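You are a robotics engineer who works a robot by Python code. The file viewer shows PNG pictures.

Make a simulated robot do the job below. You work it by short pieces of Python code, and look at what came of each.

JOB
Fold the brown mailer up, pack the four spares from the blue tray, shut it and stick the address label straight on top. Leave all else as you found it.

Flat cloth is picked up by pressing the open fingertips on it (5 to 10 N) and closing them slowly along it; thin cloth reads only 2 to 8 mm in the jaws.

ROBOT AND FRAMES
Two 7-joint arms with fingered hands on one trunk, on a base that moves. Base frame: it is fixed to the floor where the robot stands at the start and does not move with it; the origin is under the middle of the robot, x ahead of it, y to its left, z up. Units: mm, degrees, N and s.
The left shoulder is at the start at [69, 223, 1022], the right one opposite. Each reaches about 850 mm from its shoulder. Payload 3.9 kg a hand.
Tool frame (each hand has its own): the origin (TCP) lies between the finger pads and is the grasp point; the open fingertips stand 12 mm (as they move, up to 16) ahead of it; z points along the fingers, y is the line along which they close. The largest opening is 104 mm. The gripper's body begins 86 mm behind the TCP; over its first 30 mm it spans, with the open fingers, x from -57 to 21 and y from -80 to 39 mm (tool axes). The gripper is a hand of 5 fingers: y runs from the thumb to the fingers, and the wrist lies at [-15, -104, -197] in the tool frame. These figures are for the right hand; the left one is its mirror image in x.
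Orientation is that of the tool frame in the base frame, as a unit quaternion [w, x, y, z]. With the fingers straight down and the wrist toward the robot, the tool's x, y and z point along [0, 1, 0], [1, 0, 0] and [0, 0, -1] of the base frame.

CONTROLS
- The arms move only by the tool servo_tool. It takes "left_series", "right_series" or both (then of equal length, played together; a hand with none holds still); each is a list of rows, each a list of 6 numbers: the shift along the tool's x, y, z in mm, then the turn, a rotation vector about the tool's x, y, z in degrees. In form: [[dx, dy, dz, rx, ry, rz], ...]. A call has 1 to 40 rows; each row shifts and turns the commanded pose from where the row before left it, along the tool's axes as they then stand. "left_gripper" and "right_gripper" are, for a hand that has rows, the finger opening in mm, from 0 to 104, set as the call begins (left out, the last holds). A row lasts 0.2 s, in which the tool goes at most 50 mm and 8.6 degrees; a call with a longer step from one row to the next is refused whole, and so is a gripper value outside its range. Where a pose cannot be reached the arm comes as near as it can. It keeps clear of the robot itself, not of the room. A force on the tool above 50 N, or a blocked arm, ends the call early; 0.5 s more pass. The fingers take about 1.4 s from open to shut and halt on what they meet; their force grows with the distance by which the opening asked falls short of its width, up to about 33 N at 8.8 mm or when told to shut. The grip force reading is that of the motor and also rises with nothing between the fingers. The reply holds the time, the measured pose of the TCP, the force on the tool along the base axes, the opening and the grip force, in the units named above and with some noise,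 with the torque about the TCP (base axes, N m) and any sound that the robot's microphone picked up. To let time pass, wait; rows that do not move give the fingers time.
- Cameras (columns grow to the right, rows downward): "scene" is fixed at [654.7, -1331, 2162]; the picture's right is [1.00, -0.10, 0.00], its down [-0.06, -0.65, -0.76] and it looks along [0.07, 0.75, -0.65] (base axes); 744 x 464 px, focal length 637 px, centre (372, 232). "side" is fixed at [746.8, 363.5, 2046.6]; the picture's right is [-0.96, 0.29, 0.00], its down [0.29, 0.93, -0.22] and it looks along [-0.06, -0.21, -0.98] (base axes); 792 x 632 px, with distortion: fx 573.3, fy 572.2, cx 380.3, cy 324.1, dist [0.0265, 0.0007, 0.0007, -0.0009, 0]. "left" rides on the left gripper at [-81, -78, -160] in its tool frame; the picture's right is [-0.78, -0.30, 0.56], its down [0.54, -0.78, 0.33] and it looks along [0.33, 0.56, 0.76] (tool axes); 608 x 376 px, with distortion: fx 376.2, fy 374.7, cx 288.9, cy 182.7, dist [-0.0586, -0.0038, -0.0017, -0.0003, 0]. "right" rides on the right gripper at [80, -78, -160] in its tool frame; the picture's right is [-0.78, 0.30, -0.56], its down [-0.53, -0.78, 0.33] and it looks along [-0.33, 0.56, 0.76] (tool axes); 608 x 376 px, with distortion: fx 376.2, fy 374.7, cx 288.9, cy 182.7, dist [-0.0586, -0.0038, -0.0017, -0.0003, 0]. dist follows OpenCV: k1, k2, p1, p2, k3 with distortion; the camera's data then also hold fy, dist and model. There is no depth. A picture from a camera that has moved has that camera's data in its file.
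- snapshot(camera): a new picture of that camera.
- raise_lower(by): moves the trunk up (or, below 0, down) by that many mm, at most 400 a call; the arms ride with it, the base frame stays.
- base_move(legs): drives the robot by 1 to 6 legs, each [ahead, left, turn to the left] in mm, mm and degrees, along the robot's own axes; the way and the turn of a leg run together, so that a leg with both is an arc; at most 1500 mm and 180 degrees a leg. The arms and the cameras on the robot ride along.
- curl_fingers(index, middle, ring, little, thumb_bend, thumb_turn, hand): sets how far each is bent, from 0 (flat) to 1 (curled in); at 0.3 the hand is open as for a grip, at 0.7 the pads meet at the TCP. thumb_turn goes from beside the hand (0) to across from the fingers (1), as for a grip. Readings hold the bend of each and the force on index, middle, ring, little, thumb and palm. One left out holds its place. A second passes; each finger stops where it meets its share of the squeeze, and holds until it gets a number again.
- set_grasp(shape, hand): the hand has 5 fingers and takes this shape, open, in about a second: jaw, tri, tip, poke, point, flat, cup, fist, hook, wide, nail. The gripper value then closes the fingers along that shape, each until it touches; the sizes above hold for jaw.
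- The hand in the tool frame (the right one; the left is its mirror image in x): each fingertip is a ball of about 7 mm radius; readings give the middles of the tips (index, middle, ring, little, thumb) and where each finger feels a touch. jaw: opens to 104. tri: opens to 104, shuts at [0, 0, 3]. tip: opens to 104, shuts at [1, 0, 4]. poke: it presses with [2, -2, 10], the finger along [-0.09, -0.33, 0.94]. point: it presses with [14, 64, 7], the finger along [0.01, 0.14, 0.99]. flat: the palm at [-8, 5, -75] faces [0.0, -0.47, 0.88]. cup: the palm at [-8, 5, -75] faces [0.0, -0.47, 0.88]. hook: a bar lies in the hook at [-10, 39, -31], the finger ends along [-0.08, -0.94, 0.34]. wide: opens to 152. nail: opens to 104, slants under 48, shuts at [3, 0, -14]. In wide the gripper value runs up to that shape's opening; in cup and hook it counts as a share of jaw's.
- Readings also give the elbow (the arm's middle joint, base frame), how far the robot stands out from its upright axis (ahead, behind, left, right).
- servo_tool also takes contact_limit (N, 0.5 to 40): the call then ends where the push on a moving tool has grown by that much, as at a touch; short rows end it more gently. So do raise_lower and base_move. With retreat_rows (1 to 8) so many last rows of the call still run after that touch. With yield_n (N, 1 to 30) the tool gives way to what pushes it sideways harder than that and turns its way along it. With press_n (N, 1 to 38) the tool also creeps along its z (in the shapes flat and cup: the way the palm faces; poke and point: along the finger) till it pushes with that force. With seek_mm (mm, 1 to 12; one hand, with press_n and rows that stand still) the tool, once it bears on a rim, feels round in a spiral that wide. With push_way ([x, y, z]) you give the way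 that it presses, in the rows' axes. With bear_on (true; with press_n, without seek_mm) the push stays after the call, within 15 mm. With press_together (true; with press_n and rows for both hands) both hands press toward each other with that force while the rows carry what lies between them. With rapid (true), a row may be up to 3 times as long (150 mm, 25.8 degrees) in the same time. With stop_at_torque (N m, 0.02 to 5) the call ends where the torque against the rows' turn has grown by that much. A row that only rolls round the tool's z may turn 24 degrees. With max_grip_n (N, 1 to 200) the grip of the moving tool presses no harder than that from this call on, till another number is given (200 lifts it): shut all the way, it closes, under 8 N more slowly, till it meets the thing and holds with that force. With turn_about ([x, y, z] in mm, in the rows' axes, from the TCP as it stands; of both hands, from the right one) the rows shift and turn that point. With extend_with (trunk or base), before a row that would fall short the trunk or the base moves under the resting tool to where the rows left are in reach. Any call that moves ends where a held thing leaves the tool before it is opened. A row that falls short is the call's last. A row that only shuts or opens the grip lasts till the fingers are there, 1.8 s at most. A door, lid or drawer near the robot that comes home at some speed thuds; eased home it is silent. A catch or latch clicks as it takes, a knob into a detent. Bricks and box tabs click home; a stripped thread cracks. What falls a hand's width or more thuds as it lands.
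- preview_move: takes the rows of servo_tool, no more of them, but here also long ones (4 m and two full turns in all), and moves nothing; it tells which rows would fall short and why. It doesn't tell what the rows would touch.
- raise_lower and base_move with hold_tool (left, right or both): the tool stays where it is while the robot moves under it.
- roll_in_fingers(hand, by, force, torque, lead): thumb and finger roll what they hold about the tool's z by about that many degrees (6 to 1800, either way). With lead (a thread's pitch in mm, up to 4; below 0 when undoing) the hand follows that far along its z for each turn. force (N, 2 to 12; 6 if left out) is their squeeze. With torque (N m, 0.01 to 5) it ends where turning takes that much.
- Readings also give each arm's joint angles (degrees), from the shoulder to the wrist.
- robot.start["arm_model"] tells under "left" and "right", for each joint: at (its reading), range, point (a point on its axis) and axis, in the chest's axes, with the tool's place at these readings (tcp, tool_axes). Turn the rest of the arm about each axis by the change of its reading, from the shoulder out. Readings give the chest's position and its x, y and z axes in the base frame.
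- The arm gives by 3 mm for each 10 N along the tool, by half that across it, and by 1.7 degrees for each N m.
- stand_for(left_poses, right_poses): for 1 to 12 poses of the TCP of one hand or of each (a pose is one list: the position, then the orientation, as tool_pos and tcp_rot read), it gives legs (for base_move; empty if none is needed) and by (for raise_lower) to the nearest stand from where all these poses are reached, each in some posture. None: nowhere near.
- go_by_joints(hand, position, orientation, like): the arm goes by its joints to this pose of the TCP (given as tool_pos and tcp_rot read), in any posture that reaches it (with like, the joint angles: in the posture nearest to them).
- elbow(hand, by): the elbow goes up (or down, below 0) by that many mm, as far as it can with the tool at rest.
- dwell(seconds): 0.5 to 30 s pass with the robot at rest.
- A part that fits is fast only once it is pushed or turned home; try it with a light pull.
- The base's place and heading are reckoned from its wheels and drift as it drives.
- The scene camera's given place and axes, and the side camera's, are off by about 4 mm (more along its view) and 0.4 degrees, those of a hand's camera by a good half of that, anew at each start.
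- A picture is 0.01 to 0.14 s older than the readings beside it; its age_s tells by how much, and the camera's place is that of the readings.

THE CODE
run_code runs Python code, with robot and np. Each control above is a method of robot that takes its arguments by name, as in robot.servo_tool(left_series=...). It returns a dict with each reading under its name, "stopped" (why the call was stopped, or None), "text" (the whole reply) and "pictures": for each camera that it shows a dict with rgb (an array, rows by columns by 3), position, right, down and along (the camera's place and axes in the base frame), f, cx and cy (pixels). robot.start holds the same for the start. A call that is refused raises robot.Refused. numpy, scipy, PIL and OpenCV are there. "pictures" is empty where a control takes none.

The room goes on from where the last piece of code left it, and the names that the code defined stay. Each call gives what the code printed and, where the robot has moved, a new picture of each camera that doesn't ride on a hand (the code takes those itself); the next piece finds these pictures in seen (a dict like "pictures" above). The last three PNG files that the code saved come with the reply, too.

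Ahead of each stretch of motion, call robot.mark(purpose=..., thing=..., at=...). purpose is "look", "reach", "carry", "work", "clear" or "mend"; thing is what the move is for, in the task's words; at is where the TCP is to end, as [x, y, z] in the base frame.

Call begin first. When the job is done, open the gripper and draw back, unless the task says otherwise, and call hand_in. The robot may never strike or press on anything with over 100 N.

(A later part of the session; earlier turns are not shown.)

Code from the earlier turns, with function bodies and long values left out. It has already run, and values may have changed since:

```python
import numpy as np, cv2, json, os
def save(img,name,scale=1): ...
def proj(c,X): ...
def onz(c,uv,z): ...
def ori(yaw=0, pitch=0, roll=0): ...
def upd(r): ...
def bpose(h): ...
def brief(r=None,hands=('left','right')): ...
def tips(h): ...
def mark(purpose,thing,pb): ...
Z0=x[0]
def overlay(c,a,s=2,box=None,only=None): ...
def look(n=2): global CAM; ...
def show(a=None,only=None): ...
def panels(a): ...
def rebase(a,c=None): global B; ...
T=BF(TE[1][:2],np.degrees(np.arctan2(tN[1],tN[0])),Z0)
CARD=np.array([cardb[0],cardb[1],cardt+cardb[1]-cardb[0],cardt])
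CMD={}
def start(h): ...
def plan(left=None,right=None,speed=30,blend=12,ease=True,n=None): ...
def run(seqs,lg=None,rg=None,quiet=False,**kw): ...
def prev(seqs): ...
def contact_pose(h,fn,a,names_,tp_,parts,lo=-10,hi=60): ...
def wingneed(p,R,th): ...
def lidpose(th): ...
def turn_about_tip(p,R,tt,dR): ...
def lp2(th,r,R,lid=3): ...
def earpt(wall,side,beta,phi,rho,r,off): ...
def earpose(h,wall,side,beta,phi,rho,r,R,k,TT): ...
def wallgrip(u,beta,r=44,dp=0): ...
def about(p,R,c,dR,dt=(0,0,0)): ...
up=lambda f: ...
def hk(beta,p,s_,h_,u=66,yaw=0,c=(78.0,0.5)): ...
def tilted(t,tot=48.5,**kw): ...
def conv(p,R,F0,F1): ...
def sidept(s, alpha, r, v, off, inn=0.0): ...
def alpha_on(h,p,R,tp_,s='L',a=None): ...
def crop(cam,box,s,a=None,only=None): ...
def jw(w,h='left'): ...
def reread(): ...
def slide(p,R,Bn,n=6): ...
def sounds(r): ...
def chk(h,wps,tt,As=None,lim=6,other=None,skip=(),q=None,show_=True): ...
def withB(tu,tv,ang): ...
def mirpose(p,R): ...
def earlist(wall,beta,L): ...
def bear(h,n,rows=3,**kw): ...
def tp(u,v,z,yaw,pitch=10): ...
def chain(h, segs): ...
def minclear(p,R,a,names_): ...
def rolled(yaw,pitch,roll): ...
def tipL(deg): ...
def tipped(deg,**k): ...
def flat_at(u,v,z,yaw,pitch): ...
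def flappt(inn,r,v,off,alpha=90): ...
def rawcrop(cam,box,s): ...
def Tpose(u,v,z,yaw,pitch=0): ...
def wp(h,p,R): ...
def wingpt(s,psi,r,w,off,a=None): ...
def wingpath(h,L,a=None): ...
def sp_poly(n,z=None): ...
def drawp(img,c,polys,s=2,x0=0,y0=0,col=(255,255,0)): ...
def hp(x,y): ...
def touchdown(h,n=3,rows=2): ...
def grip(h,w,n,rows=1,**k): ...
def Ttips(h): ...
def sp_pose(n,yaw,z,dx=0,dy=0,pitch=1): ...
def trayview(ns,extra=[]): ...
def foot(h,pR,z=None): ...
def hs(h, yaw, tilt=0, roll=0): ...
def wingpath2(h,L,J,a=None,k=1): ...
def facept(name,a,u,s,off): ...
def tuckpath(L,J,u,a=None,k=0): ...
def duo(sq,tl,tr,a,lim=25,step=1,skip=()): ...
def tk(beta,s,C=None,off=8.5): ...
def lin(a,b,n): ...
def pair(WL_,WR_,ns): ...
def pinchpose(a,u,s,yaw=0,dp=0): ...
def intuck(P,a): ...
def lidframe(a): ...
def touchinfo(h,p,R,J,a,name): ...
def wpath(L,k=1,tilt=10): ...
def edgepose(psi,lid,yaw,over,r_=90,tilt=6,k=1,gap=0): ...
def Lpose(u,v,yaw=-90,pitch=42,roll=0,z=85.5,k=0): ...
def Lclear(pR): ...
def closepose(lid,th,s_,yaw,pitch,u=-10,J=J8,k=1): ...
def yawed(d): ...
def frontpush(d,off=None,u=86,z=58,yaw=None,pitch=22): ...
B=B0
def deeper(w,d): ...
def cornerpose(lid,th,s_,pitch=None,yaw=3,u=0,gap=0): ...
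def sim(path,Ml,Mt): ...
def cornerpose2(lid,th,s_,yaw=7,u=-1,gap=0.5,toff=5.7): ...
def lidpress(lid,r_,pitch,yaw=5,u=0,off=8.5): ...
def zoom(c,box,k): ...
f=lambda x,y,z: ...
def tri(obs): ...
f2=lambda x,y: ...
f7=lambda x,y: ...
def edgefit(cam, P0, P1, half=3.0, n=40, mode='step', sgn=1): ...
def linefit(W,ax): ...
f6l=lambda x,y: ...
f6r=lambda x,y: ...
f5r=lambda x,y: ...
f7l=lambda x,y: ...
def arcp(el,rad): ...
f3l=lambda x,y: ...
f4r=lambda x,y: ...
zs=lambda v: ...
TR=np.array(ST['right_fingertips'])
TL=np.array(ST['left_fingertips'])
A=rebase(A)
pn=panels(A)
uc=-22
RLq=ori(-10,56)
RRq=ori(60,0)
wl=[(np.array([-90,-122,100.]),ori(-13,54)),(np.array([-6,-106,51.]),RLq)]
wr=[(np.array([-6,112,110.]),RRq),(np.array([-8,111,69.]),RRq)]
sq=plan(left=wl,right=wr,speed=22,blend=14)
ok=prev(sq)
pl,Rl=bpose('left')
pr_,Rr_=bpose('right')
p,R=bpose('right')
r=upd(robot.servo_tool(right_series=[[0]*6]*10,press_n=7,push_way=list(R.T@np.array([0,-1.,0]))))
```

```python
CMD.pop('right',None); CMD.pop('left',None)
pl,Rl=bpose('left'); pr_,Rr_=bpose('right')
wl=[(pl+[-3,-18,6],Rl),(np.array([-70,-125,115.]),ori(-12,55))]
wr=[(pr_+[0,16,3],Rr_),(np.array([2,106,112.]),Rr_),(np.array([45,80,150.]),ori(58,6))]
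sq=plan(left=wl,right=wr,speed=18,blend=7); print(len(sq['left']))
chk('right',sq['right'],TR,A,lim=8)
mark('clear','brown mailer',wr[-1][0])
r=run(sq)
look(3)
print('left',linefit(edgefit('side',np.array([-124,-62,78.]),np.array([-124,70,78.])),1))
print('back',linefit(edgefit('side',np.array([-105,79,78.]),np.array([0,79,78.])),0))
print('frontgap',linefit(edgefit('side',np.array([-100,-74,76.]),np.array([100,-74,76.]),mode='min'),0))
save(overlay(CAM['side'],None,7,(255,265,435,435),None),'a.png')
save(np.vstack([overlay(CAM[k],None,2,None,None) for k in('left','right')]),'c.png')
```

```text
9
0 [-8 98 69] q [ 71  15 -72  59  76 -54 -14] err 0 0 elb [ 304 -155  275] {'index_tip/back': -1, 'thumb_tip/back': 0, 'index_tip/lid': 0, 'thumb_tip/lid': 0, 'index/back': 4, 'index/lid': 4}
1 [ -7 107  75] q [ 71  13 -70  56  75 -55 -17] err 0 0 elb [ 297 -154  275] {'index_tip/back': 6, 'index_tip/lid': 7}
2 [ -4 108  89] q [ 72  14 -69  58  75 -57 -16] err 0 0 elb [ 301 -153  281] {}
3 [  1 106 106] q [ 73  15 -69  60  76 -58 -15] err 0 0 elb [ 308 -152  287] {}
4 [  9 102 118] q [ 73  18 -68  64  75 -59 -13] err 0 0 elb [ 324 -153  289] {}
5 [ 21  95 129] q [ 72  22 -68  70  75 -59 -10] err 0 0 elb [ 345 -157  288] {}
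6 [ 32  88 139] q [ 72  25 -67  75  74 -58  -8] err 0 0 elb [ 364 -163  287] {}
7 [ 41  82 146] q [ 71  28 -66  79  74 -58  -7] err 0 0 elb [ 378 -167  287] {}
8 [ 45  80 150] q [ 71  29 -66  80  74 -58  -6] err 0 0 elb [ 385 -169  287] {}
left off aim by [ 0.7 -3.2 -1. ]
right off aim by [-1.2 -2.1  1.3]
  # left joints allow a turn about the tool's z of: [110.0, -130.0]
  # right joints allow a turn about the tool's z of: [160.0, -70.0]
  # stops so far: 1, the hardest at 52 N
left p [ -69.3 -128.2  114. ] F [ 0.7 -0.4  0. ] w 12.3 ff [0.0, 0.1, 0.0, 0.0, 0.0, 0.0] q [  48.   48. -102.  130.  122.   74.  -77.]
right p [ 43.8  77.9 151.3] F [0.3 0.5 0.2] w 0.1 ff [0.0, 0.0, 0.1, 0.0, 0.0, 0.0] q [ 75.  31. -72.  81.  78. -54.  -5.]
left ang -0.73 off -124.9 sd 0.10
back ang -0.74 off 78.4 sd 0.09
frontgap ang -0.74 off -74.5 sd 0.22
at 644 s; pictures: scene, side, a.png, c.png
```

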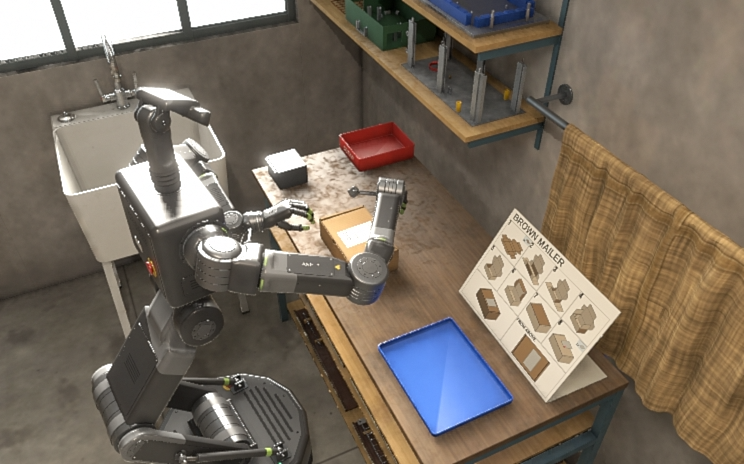

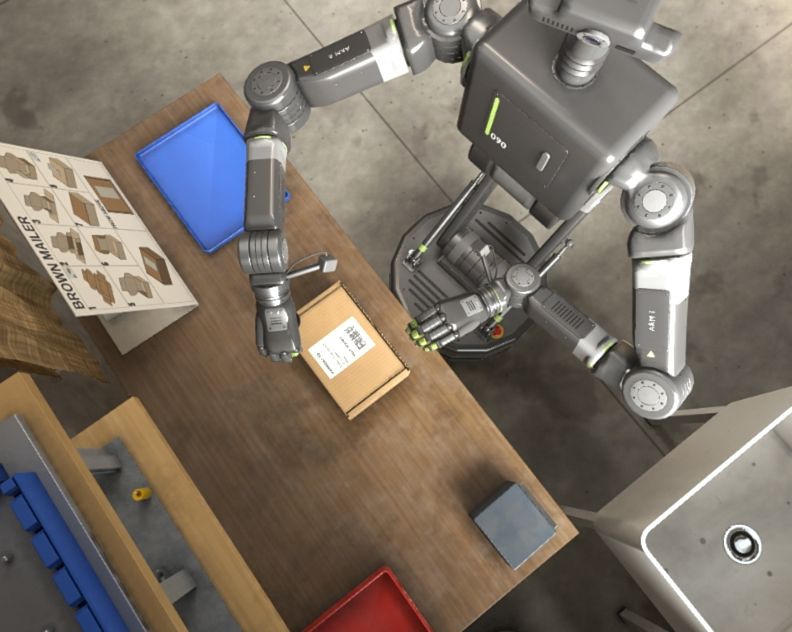

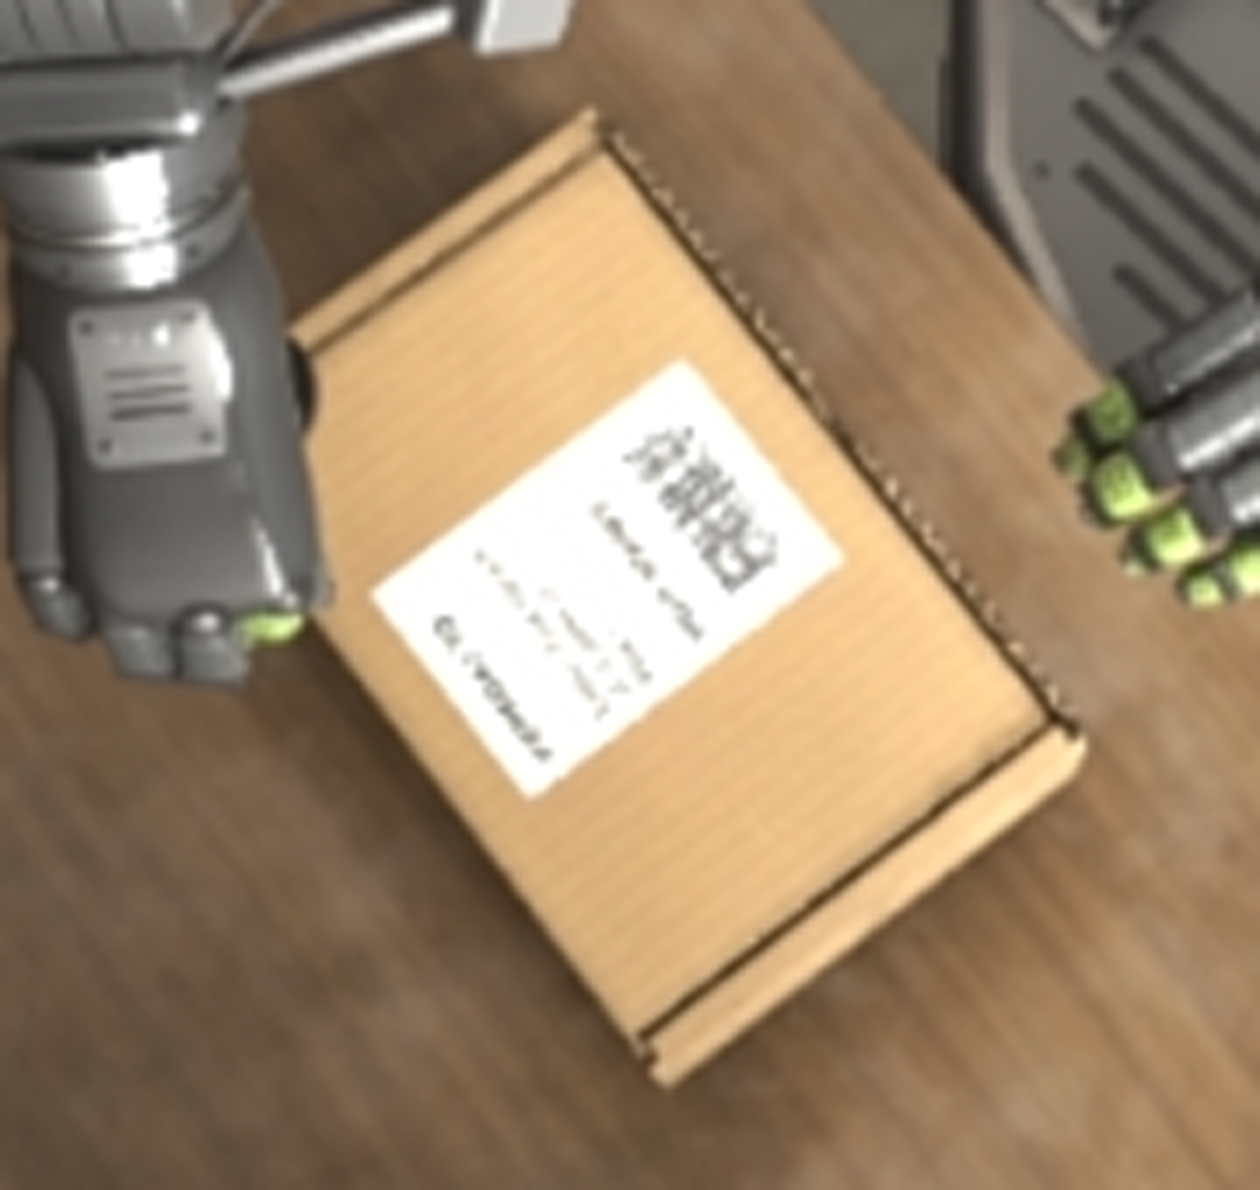

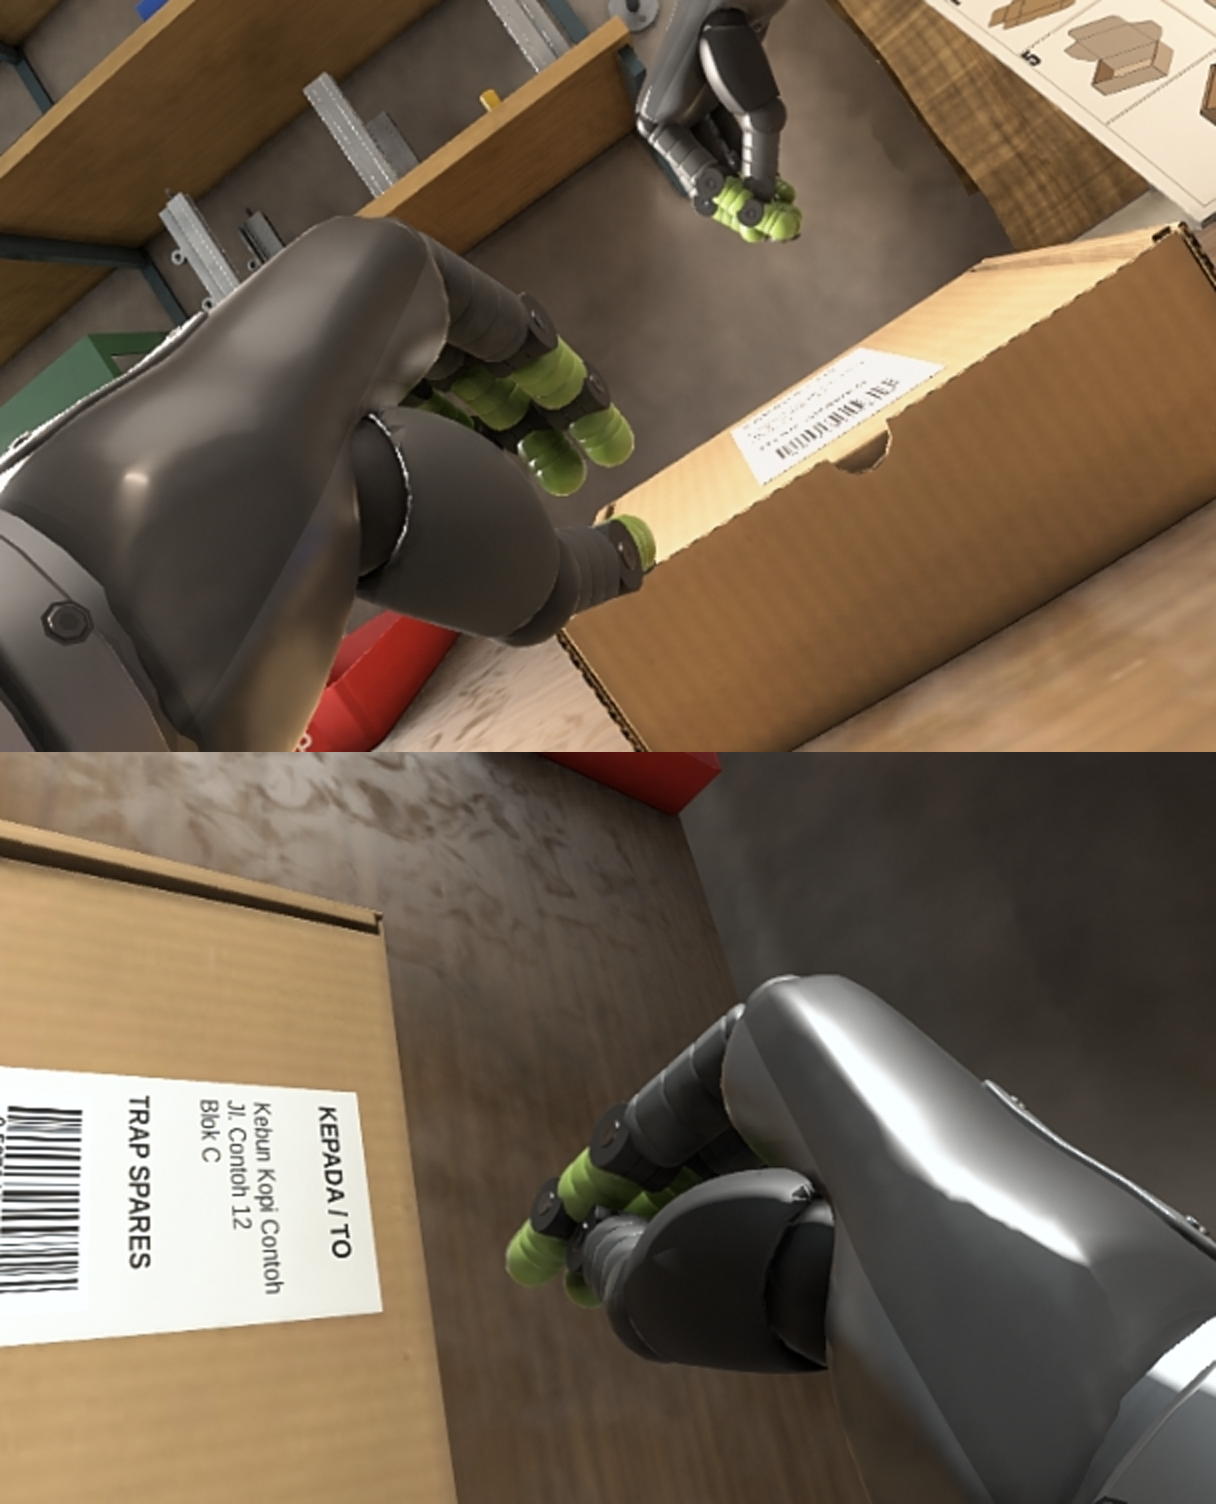

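```python
look(4)
c4=B.l(onz(CAM['side'],[f7(371,594),f7(532,802),f7(845,556),f7(683,357)],Z0+76)); print(c4.round(1))
def inset(a,b): d=(b-a)/np.linalg.norm(b-a); return a+5*d,b-5*d
print('label far',linefit(edgefit('side',*inset(c4[0],c4[1]),half=2),0))
print('label left',linefit(edgefit('side',*inset(c4[1],c4[2]),half=2),1))
print('label near',linefit(edgefit('side',*inset(c4[2],c4[3]),half=2),0))
print('label right',linefit(edgefit('side',*inset(c4[3],c4[0]),half=2),1))
save(overlay(CAM['left'],None,9,(350,160,490,255),None),'b.png')
# rectified card
print(CARD)
W=np.array([T.w(q_) for q_ in CARD]); 
ims=[]
for cam in('side','scene'):
    s_,t_=np.meshgrid(np.linspace(0,1,900),np.linspace(0,1,600))
    P=(W[0]*((1-s_)*(1-t_))[...,None]+W[1]*(s_*(1-t_))[...,None]+W[2]*(s_*t_)[...,None]+W[3]*((1-s_)*t_)[...,None]).reshape(-1,3)
    uv=proj(CAM[cam],P).reshape(600,900,2).astype(np.float32)
    ims.append(cv2.remap(CAM[cam]['rgb'].astype(np.float32),uv[...,0],uv[...,1],cv2.INTER_CUBIC)[::-1])
save(np.clip(np.vstack(ims),0,255).astype('uint8'),'c.png')
```

```text
[[ 41.6  60.7  76. ]
 [-35.7  60.6  76. ]
 [-34.6 -54.2  76. ]
 [ 41.8 -53.6  76. ]]
label far ang 0.05 off 61.1 sd 0.12
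label left ang -0.26 off -35.2 sd 0.12
label near ang 0.04 off -53.9 sd 0.13
label right ang -0.12 off 42.3 sd 0.09
[[ 858.7  359.3   -3. ]
 [1280.4  352.    -3. ]
 [1280.2  499.9  260.6]
 [ 858.5  507.2  260.6]]
at 646 s; pictures: b.png, c.png
```

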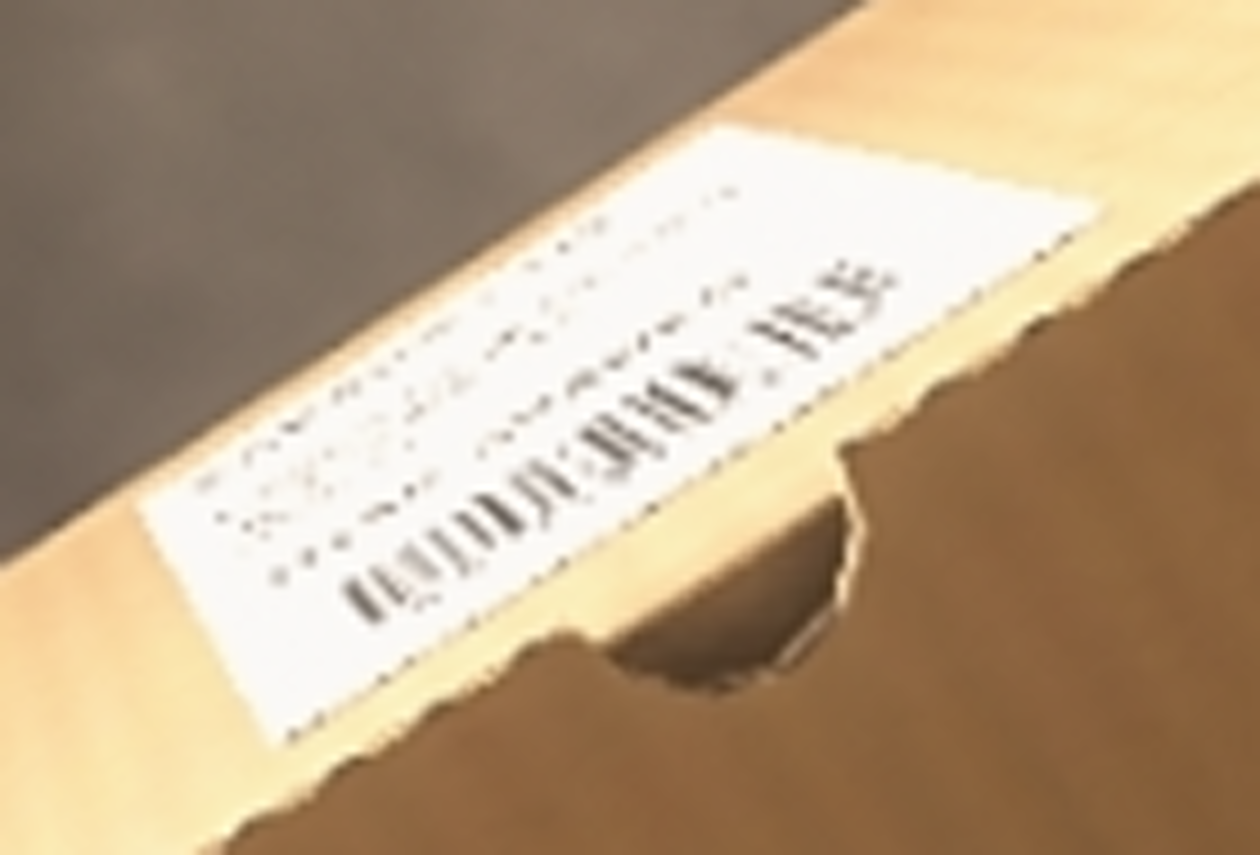

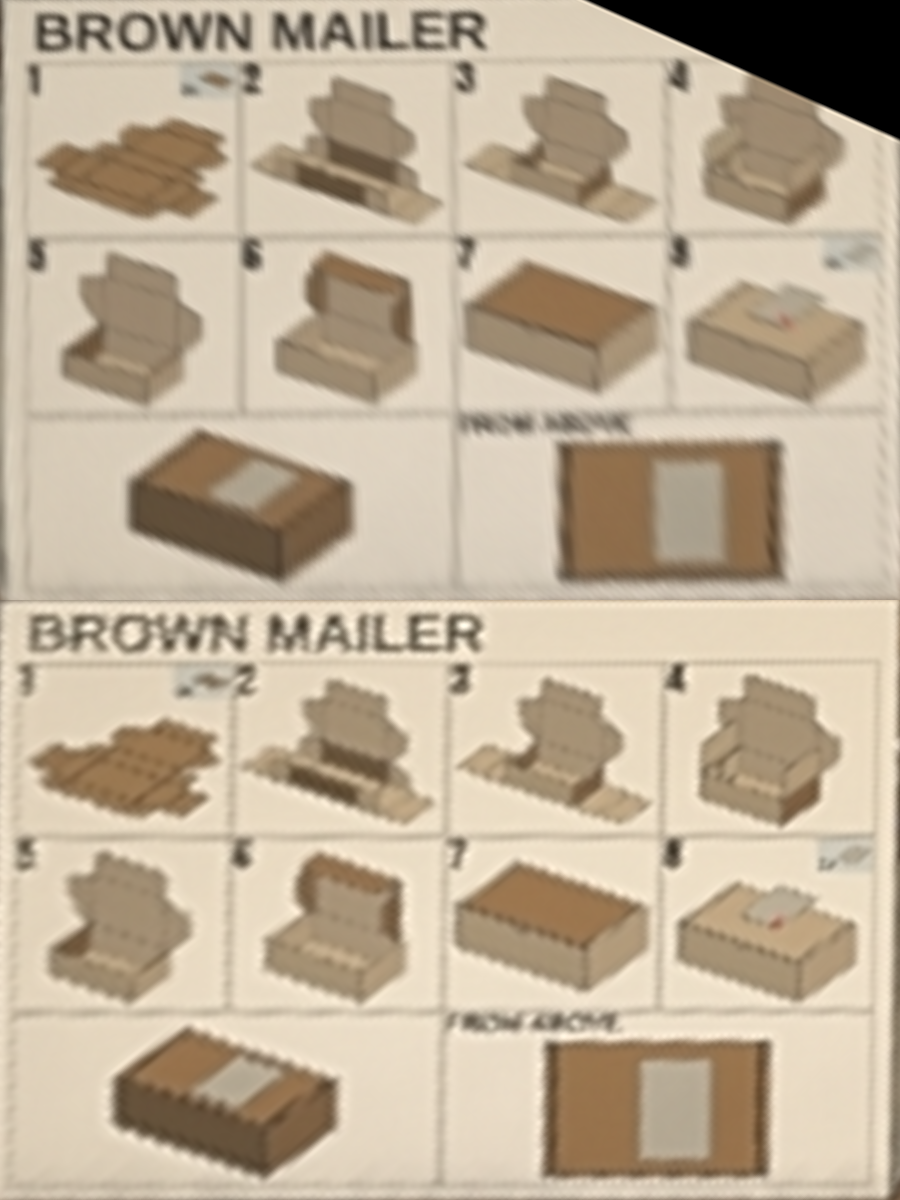

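```python
CMD.pop('right',None); CMD.pop('left',None)
wl=[(np.array([-215,-125,175.]),ori(-15,52))]
wr=[(np.array([235,-45,205.]),ori(48,25))]
sq=plan(left=wl,right=wr,speed=32); print(len(sq['left']))
chk('left',sq['left'][::3]+[sq['left'][-1]],jw(70,'left'),A,lim=25)
chk('right',sq['right'][::3]+[sq['right'][-1]],jw(70,'right'),A,lim=25)
if prev(sq):
    mark('clear','brown mailer',wr[-1][0])
    r=run(sq,lg=70,rg=70)
    look(3)
    print('left',linefit(edgefit('side',np.array([-124,-62,78.]),np.array([-124,70,78.])),1))
    print('back',linefit(edgefit('side',np.array([-105,79,78.]),np.array([100,79,78.])),0))
    print('frontgap',linefit(edgefit('side',np.array([-100,-74,76.]),np.array([100,-74,76.]),mode='min'),0))
    save(overlay(CAM['side'],None,7,(255,265,435,435),None),'a.png')
    save(overlay(CAM['scene'],None,9,(290,180,430,300),None),'b.png')
    save(np.vstack([overlay(CAM[k],None,2,None,None) for k in('left','right')]),'c.png')
```

```text
10
0 [ -76 -128  117] q [ 31  51 -83 131 120  62 -82] err 0 0 elb [-419 -437  190] {}
1 [-124 -127  137] q [ 27  62 -74 135 123  53 -78] err 0 0 elb [-453 -473  229] {}
2 [-178 -126  159] q [ 27  74 -68 136 123  45 -68] err 0 0 elb [-480 -503  289] {}
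3 [-215 -125  175] q [ 27  83 -64 135 121  40 -58] err 0 0 elb [-490 -524  331] {}
4 [-215 -125  175] q [ 25  82 -63 135 121  40 -58] err 0 0 elb [-490 -525  331] {}
0 [ 52  73 154] q [ 73  32 -69  84  76 -55  -4] err 0 0 elb [ 400 -173  296] {}
1 [116  31 172] q [ 66  48 -63 103  73 -50   2] err 0 0 elb [ 481 -224  289] {}
2 [186 -14 191] q [ 58  67 -58 117  75 -40   4] err 0 0 elb [ 553 -303  309] {}
3 [235 -45 205] q [ 51  82 -56 124  82 -27   0] err 0 0 elb [ 589 -370  348] {}
4 [235 -45 205] q [ 50  82 -54 124  82 -27   0] err 0 0 elb [ 589 -370  347] {}
every row is in reach
left off aim by [-2.5  2.5  0.7]
  # left joints allow a turn about the tool's z of: [40.0, -50.0]
  # right joints allow a turn about the tool's z of: [0.0, 0.0]
  # stops so far: 1, the hardest at 52 N
left p [-217.5 -122.5  175.7] F [-0.2 -0.  -0.5] w 69.9 ff [0.0, 0.1, 0.0, 0.0, 0.0, 0.0] q [ 58.  83. -96. 135. 121.  43. -56.]
right p [232.9 -45.7 205.3] F [-0.3  0.2 -0.3] w 71.3 ff [0.0, 0.0, 0.1, 0.0, 0.1, 0.0] q [ 58.  82. -63. 124.  82. -26.   1.]
left ang -0.73 off -124.9 sd 0.10
back ang -0.78 off 78.4 sd 0.11
frontgap ang -0.73 off -74.4 sd 0.15
at 649 s; pictures: scene, side, a.png, b.png, c.png
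```

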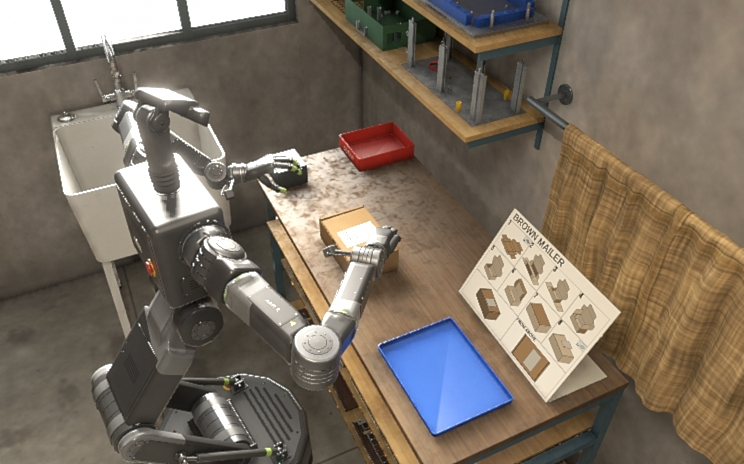

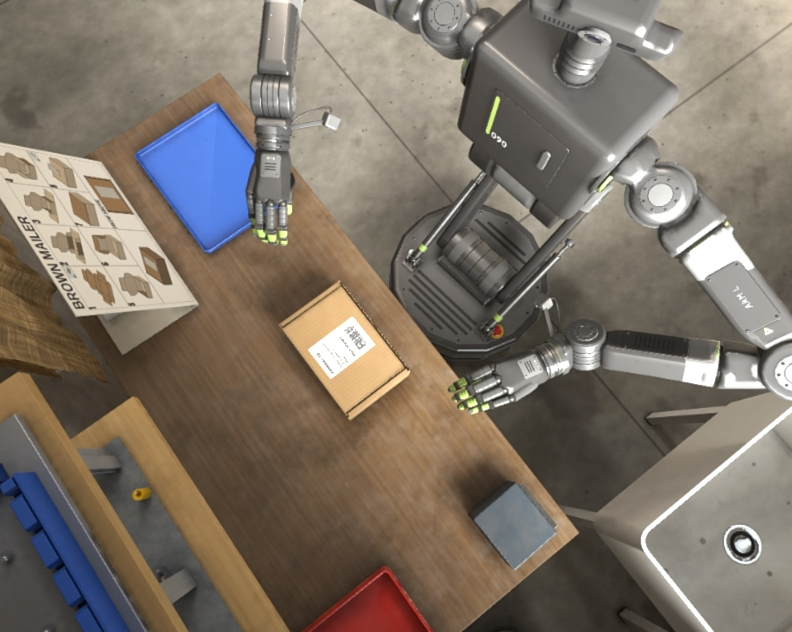

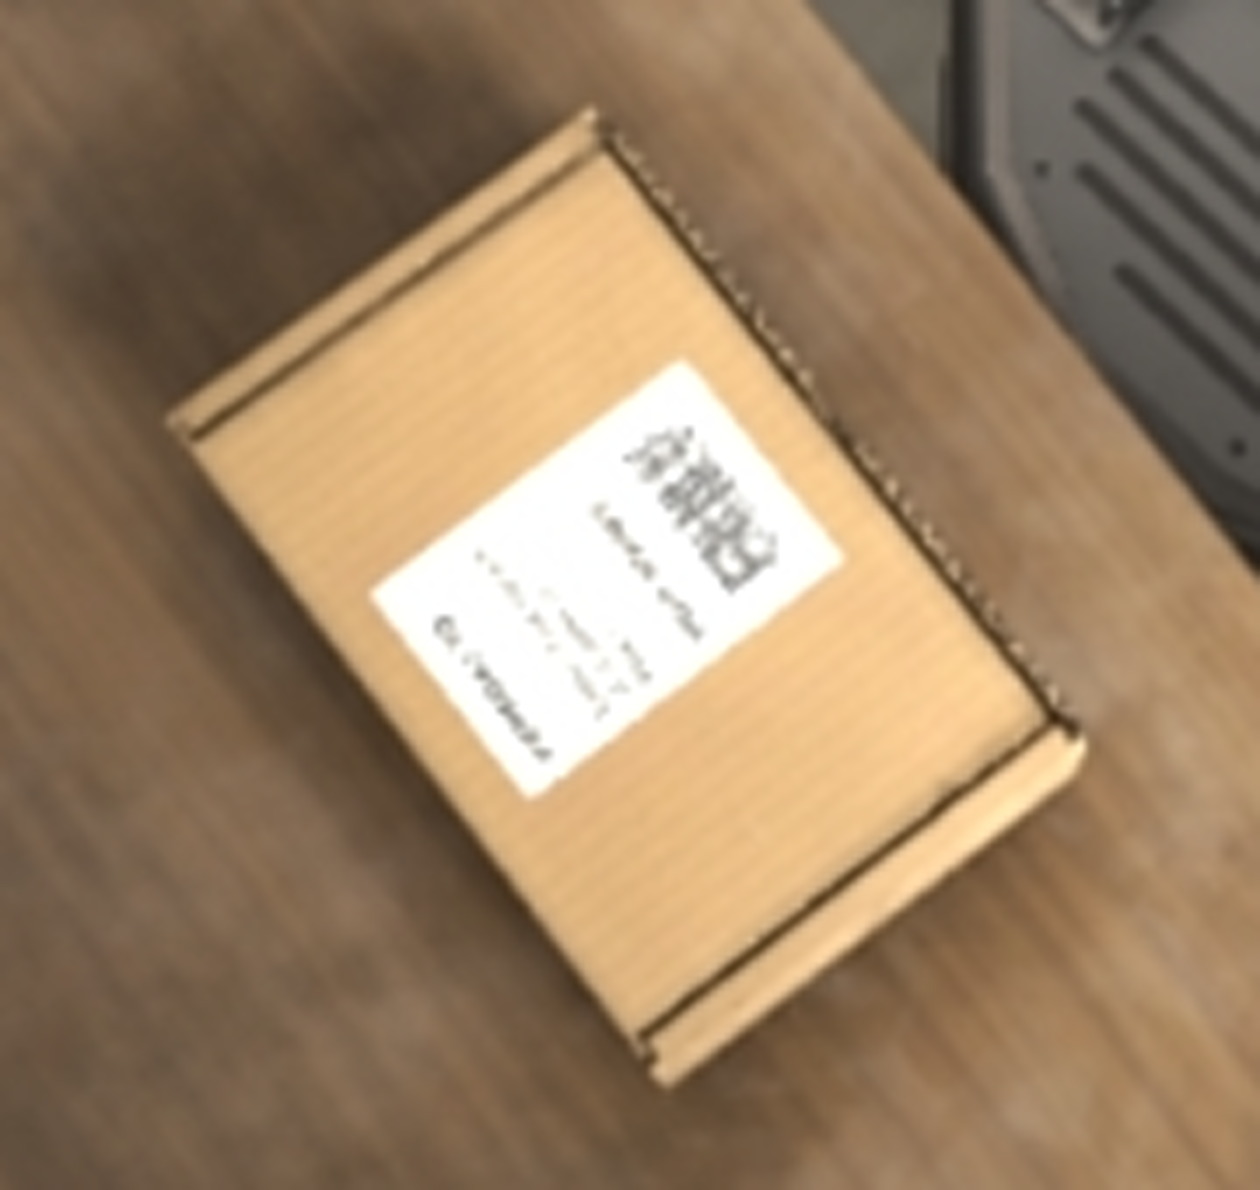

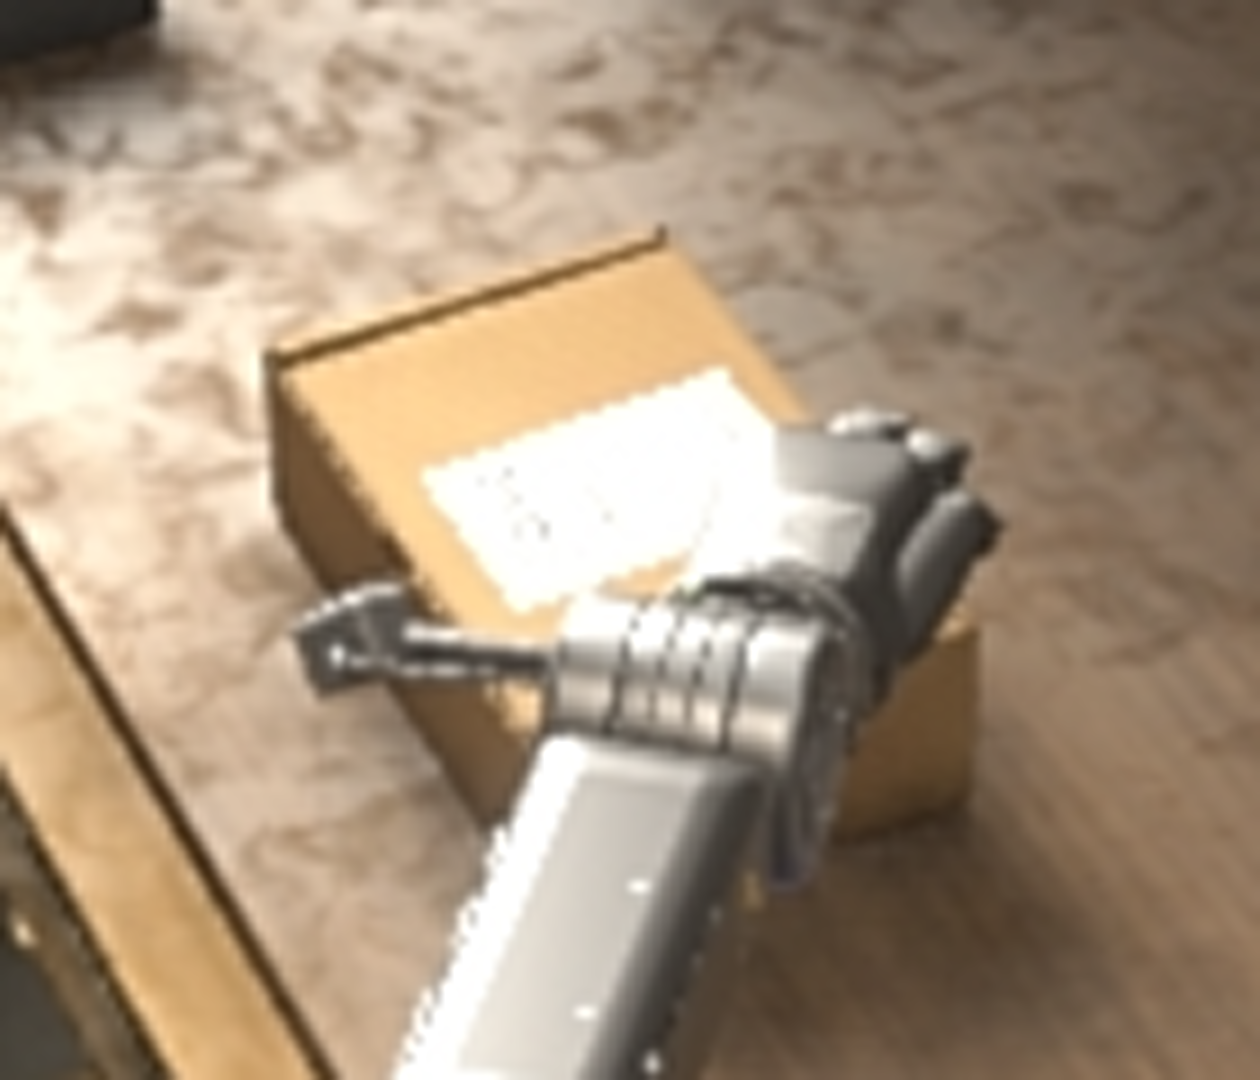

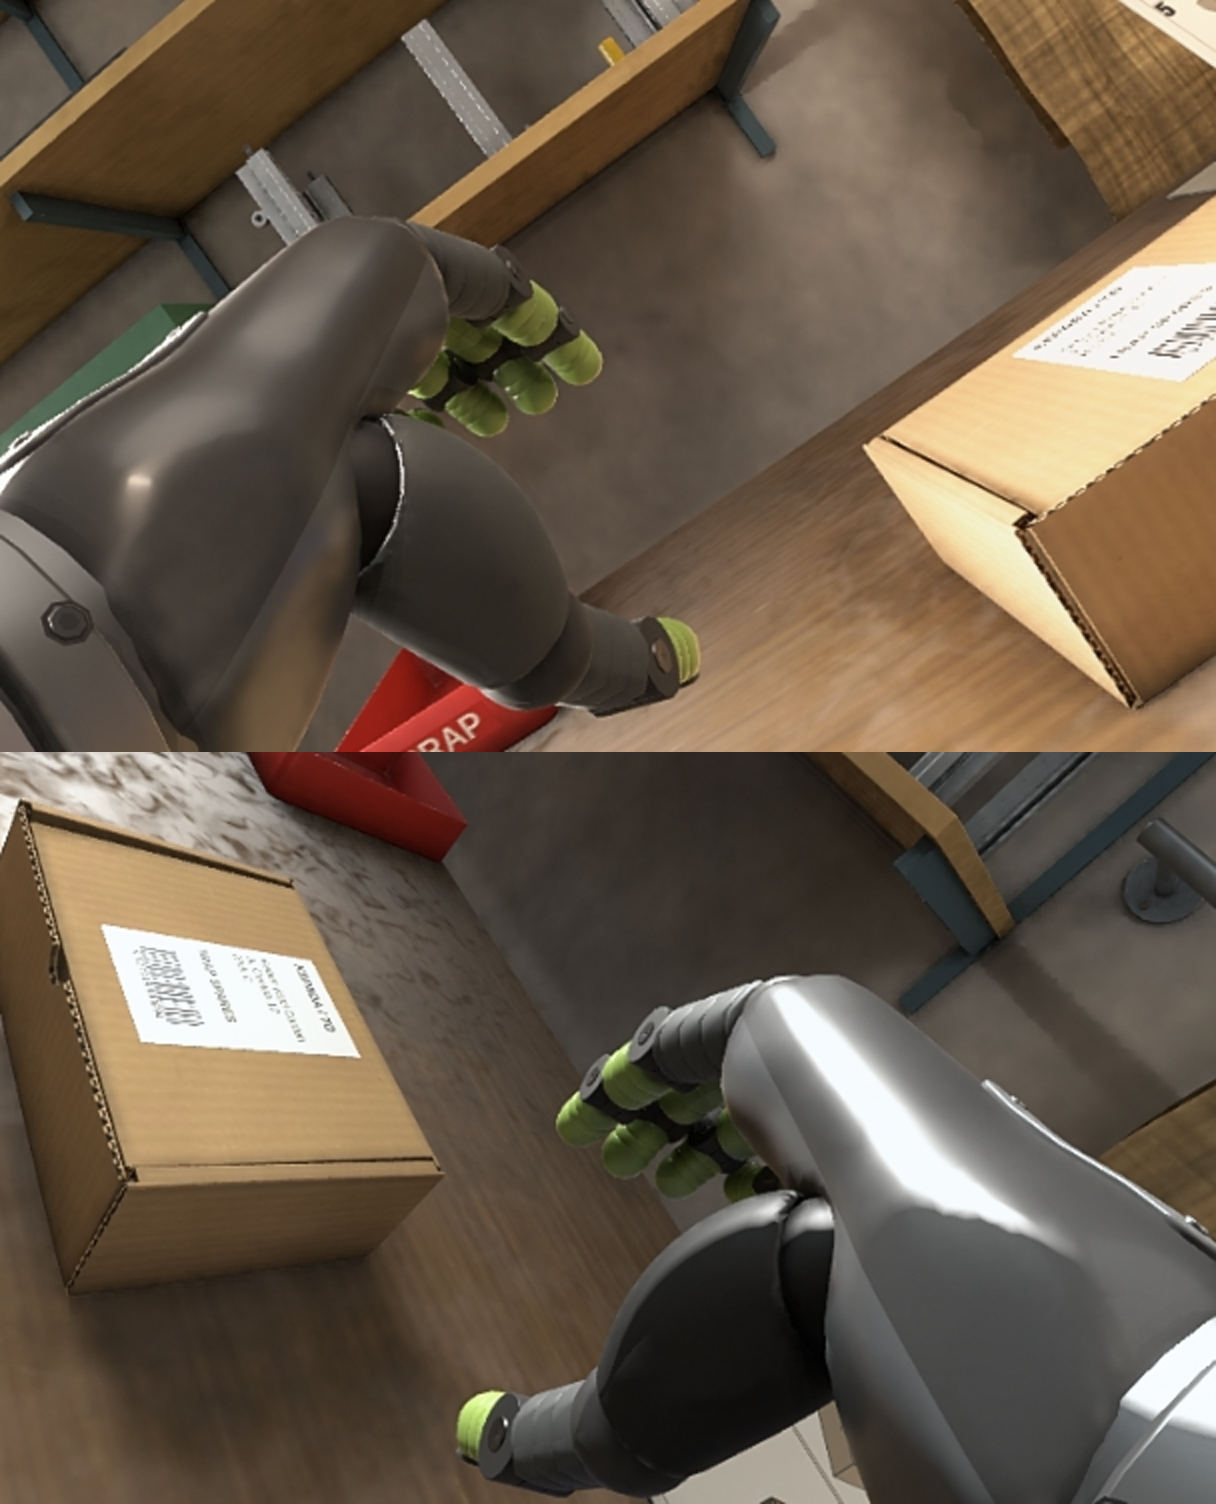

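```python
p0=robot.start['pictures']
save(np.hstack([p0['side']['rgb'],np.clip(CAM['side']['rgb'],0,255).astype('uint8')]),'a.png')
save(np.hstack([p0['scene']['rgb'],np.clip(CAM['scene']['rgb'],0,255).astype('uint8')]),'b.png')
```

```text
at 649 s; pictures: a.png, b.png
```

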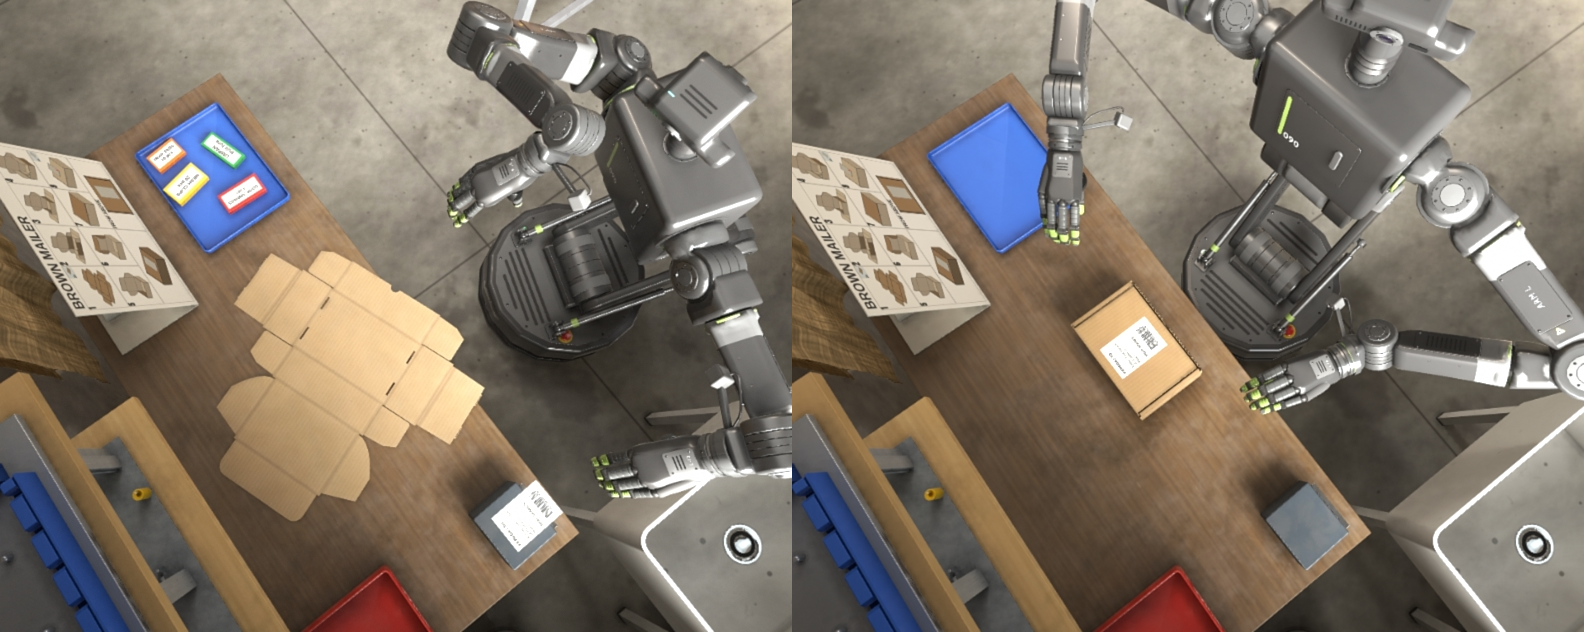

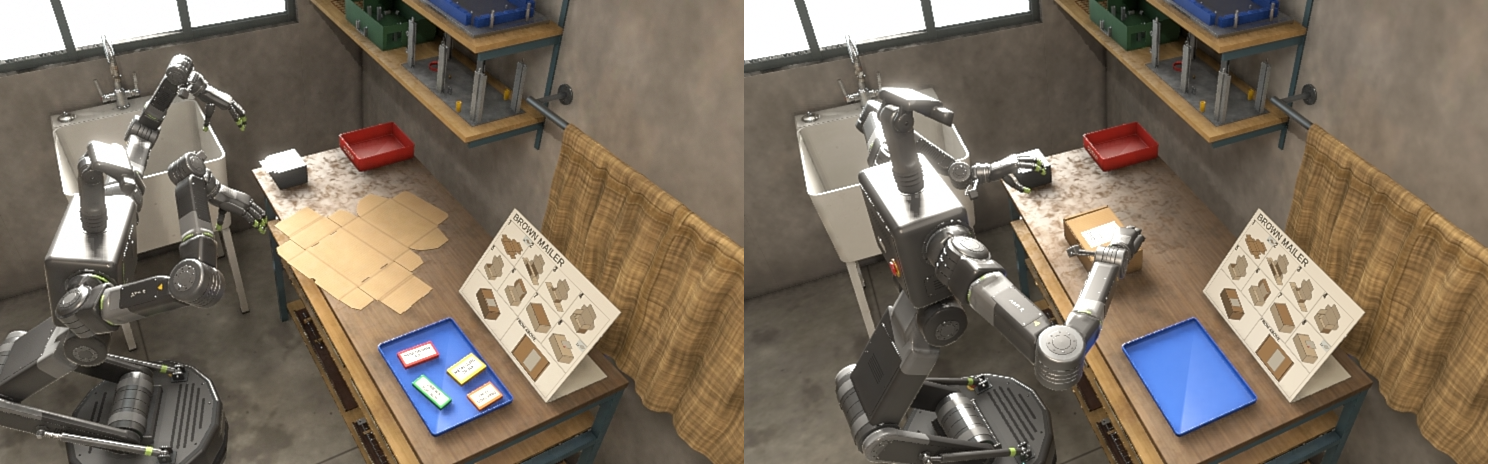

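Request:
hand_in()

```text
Handed in.
```

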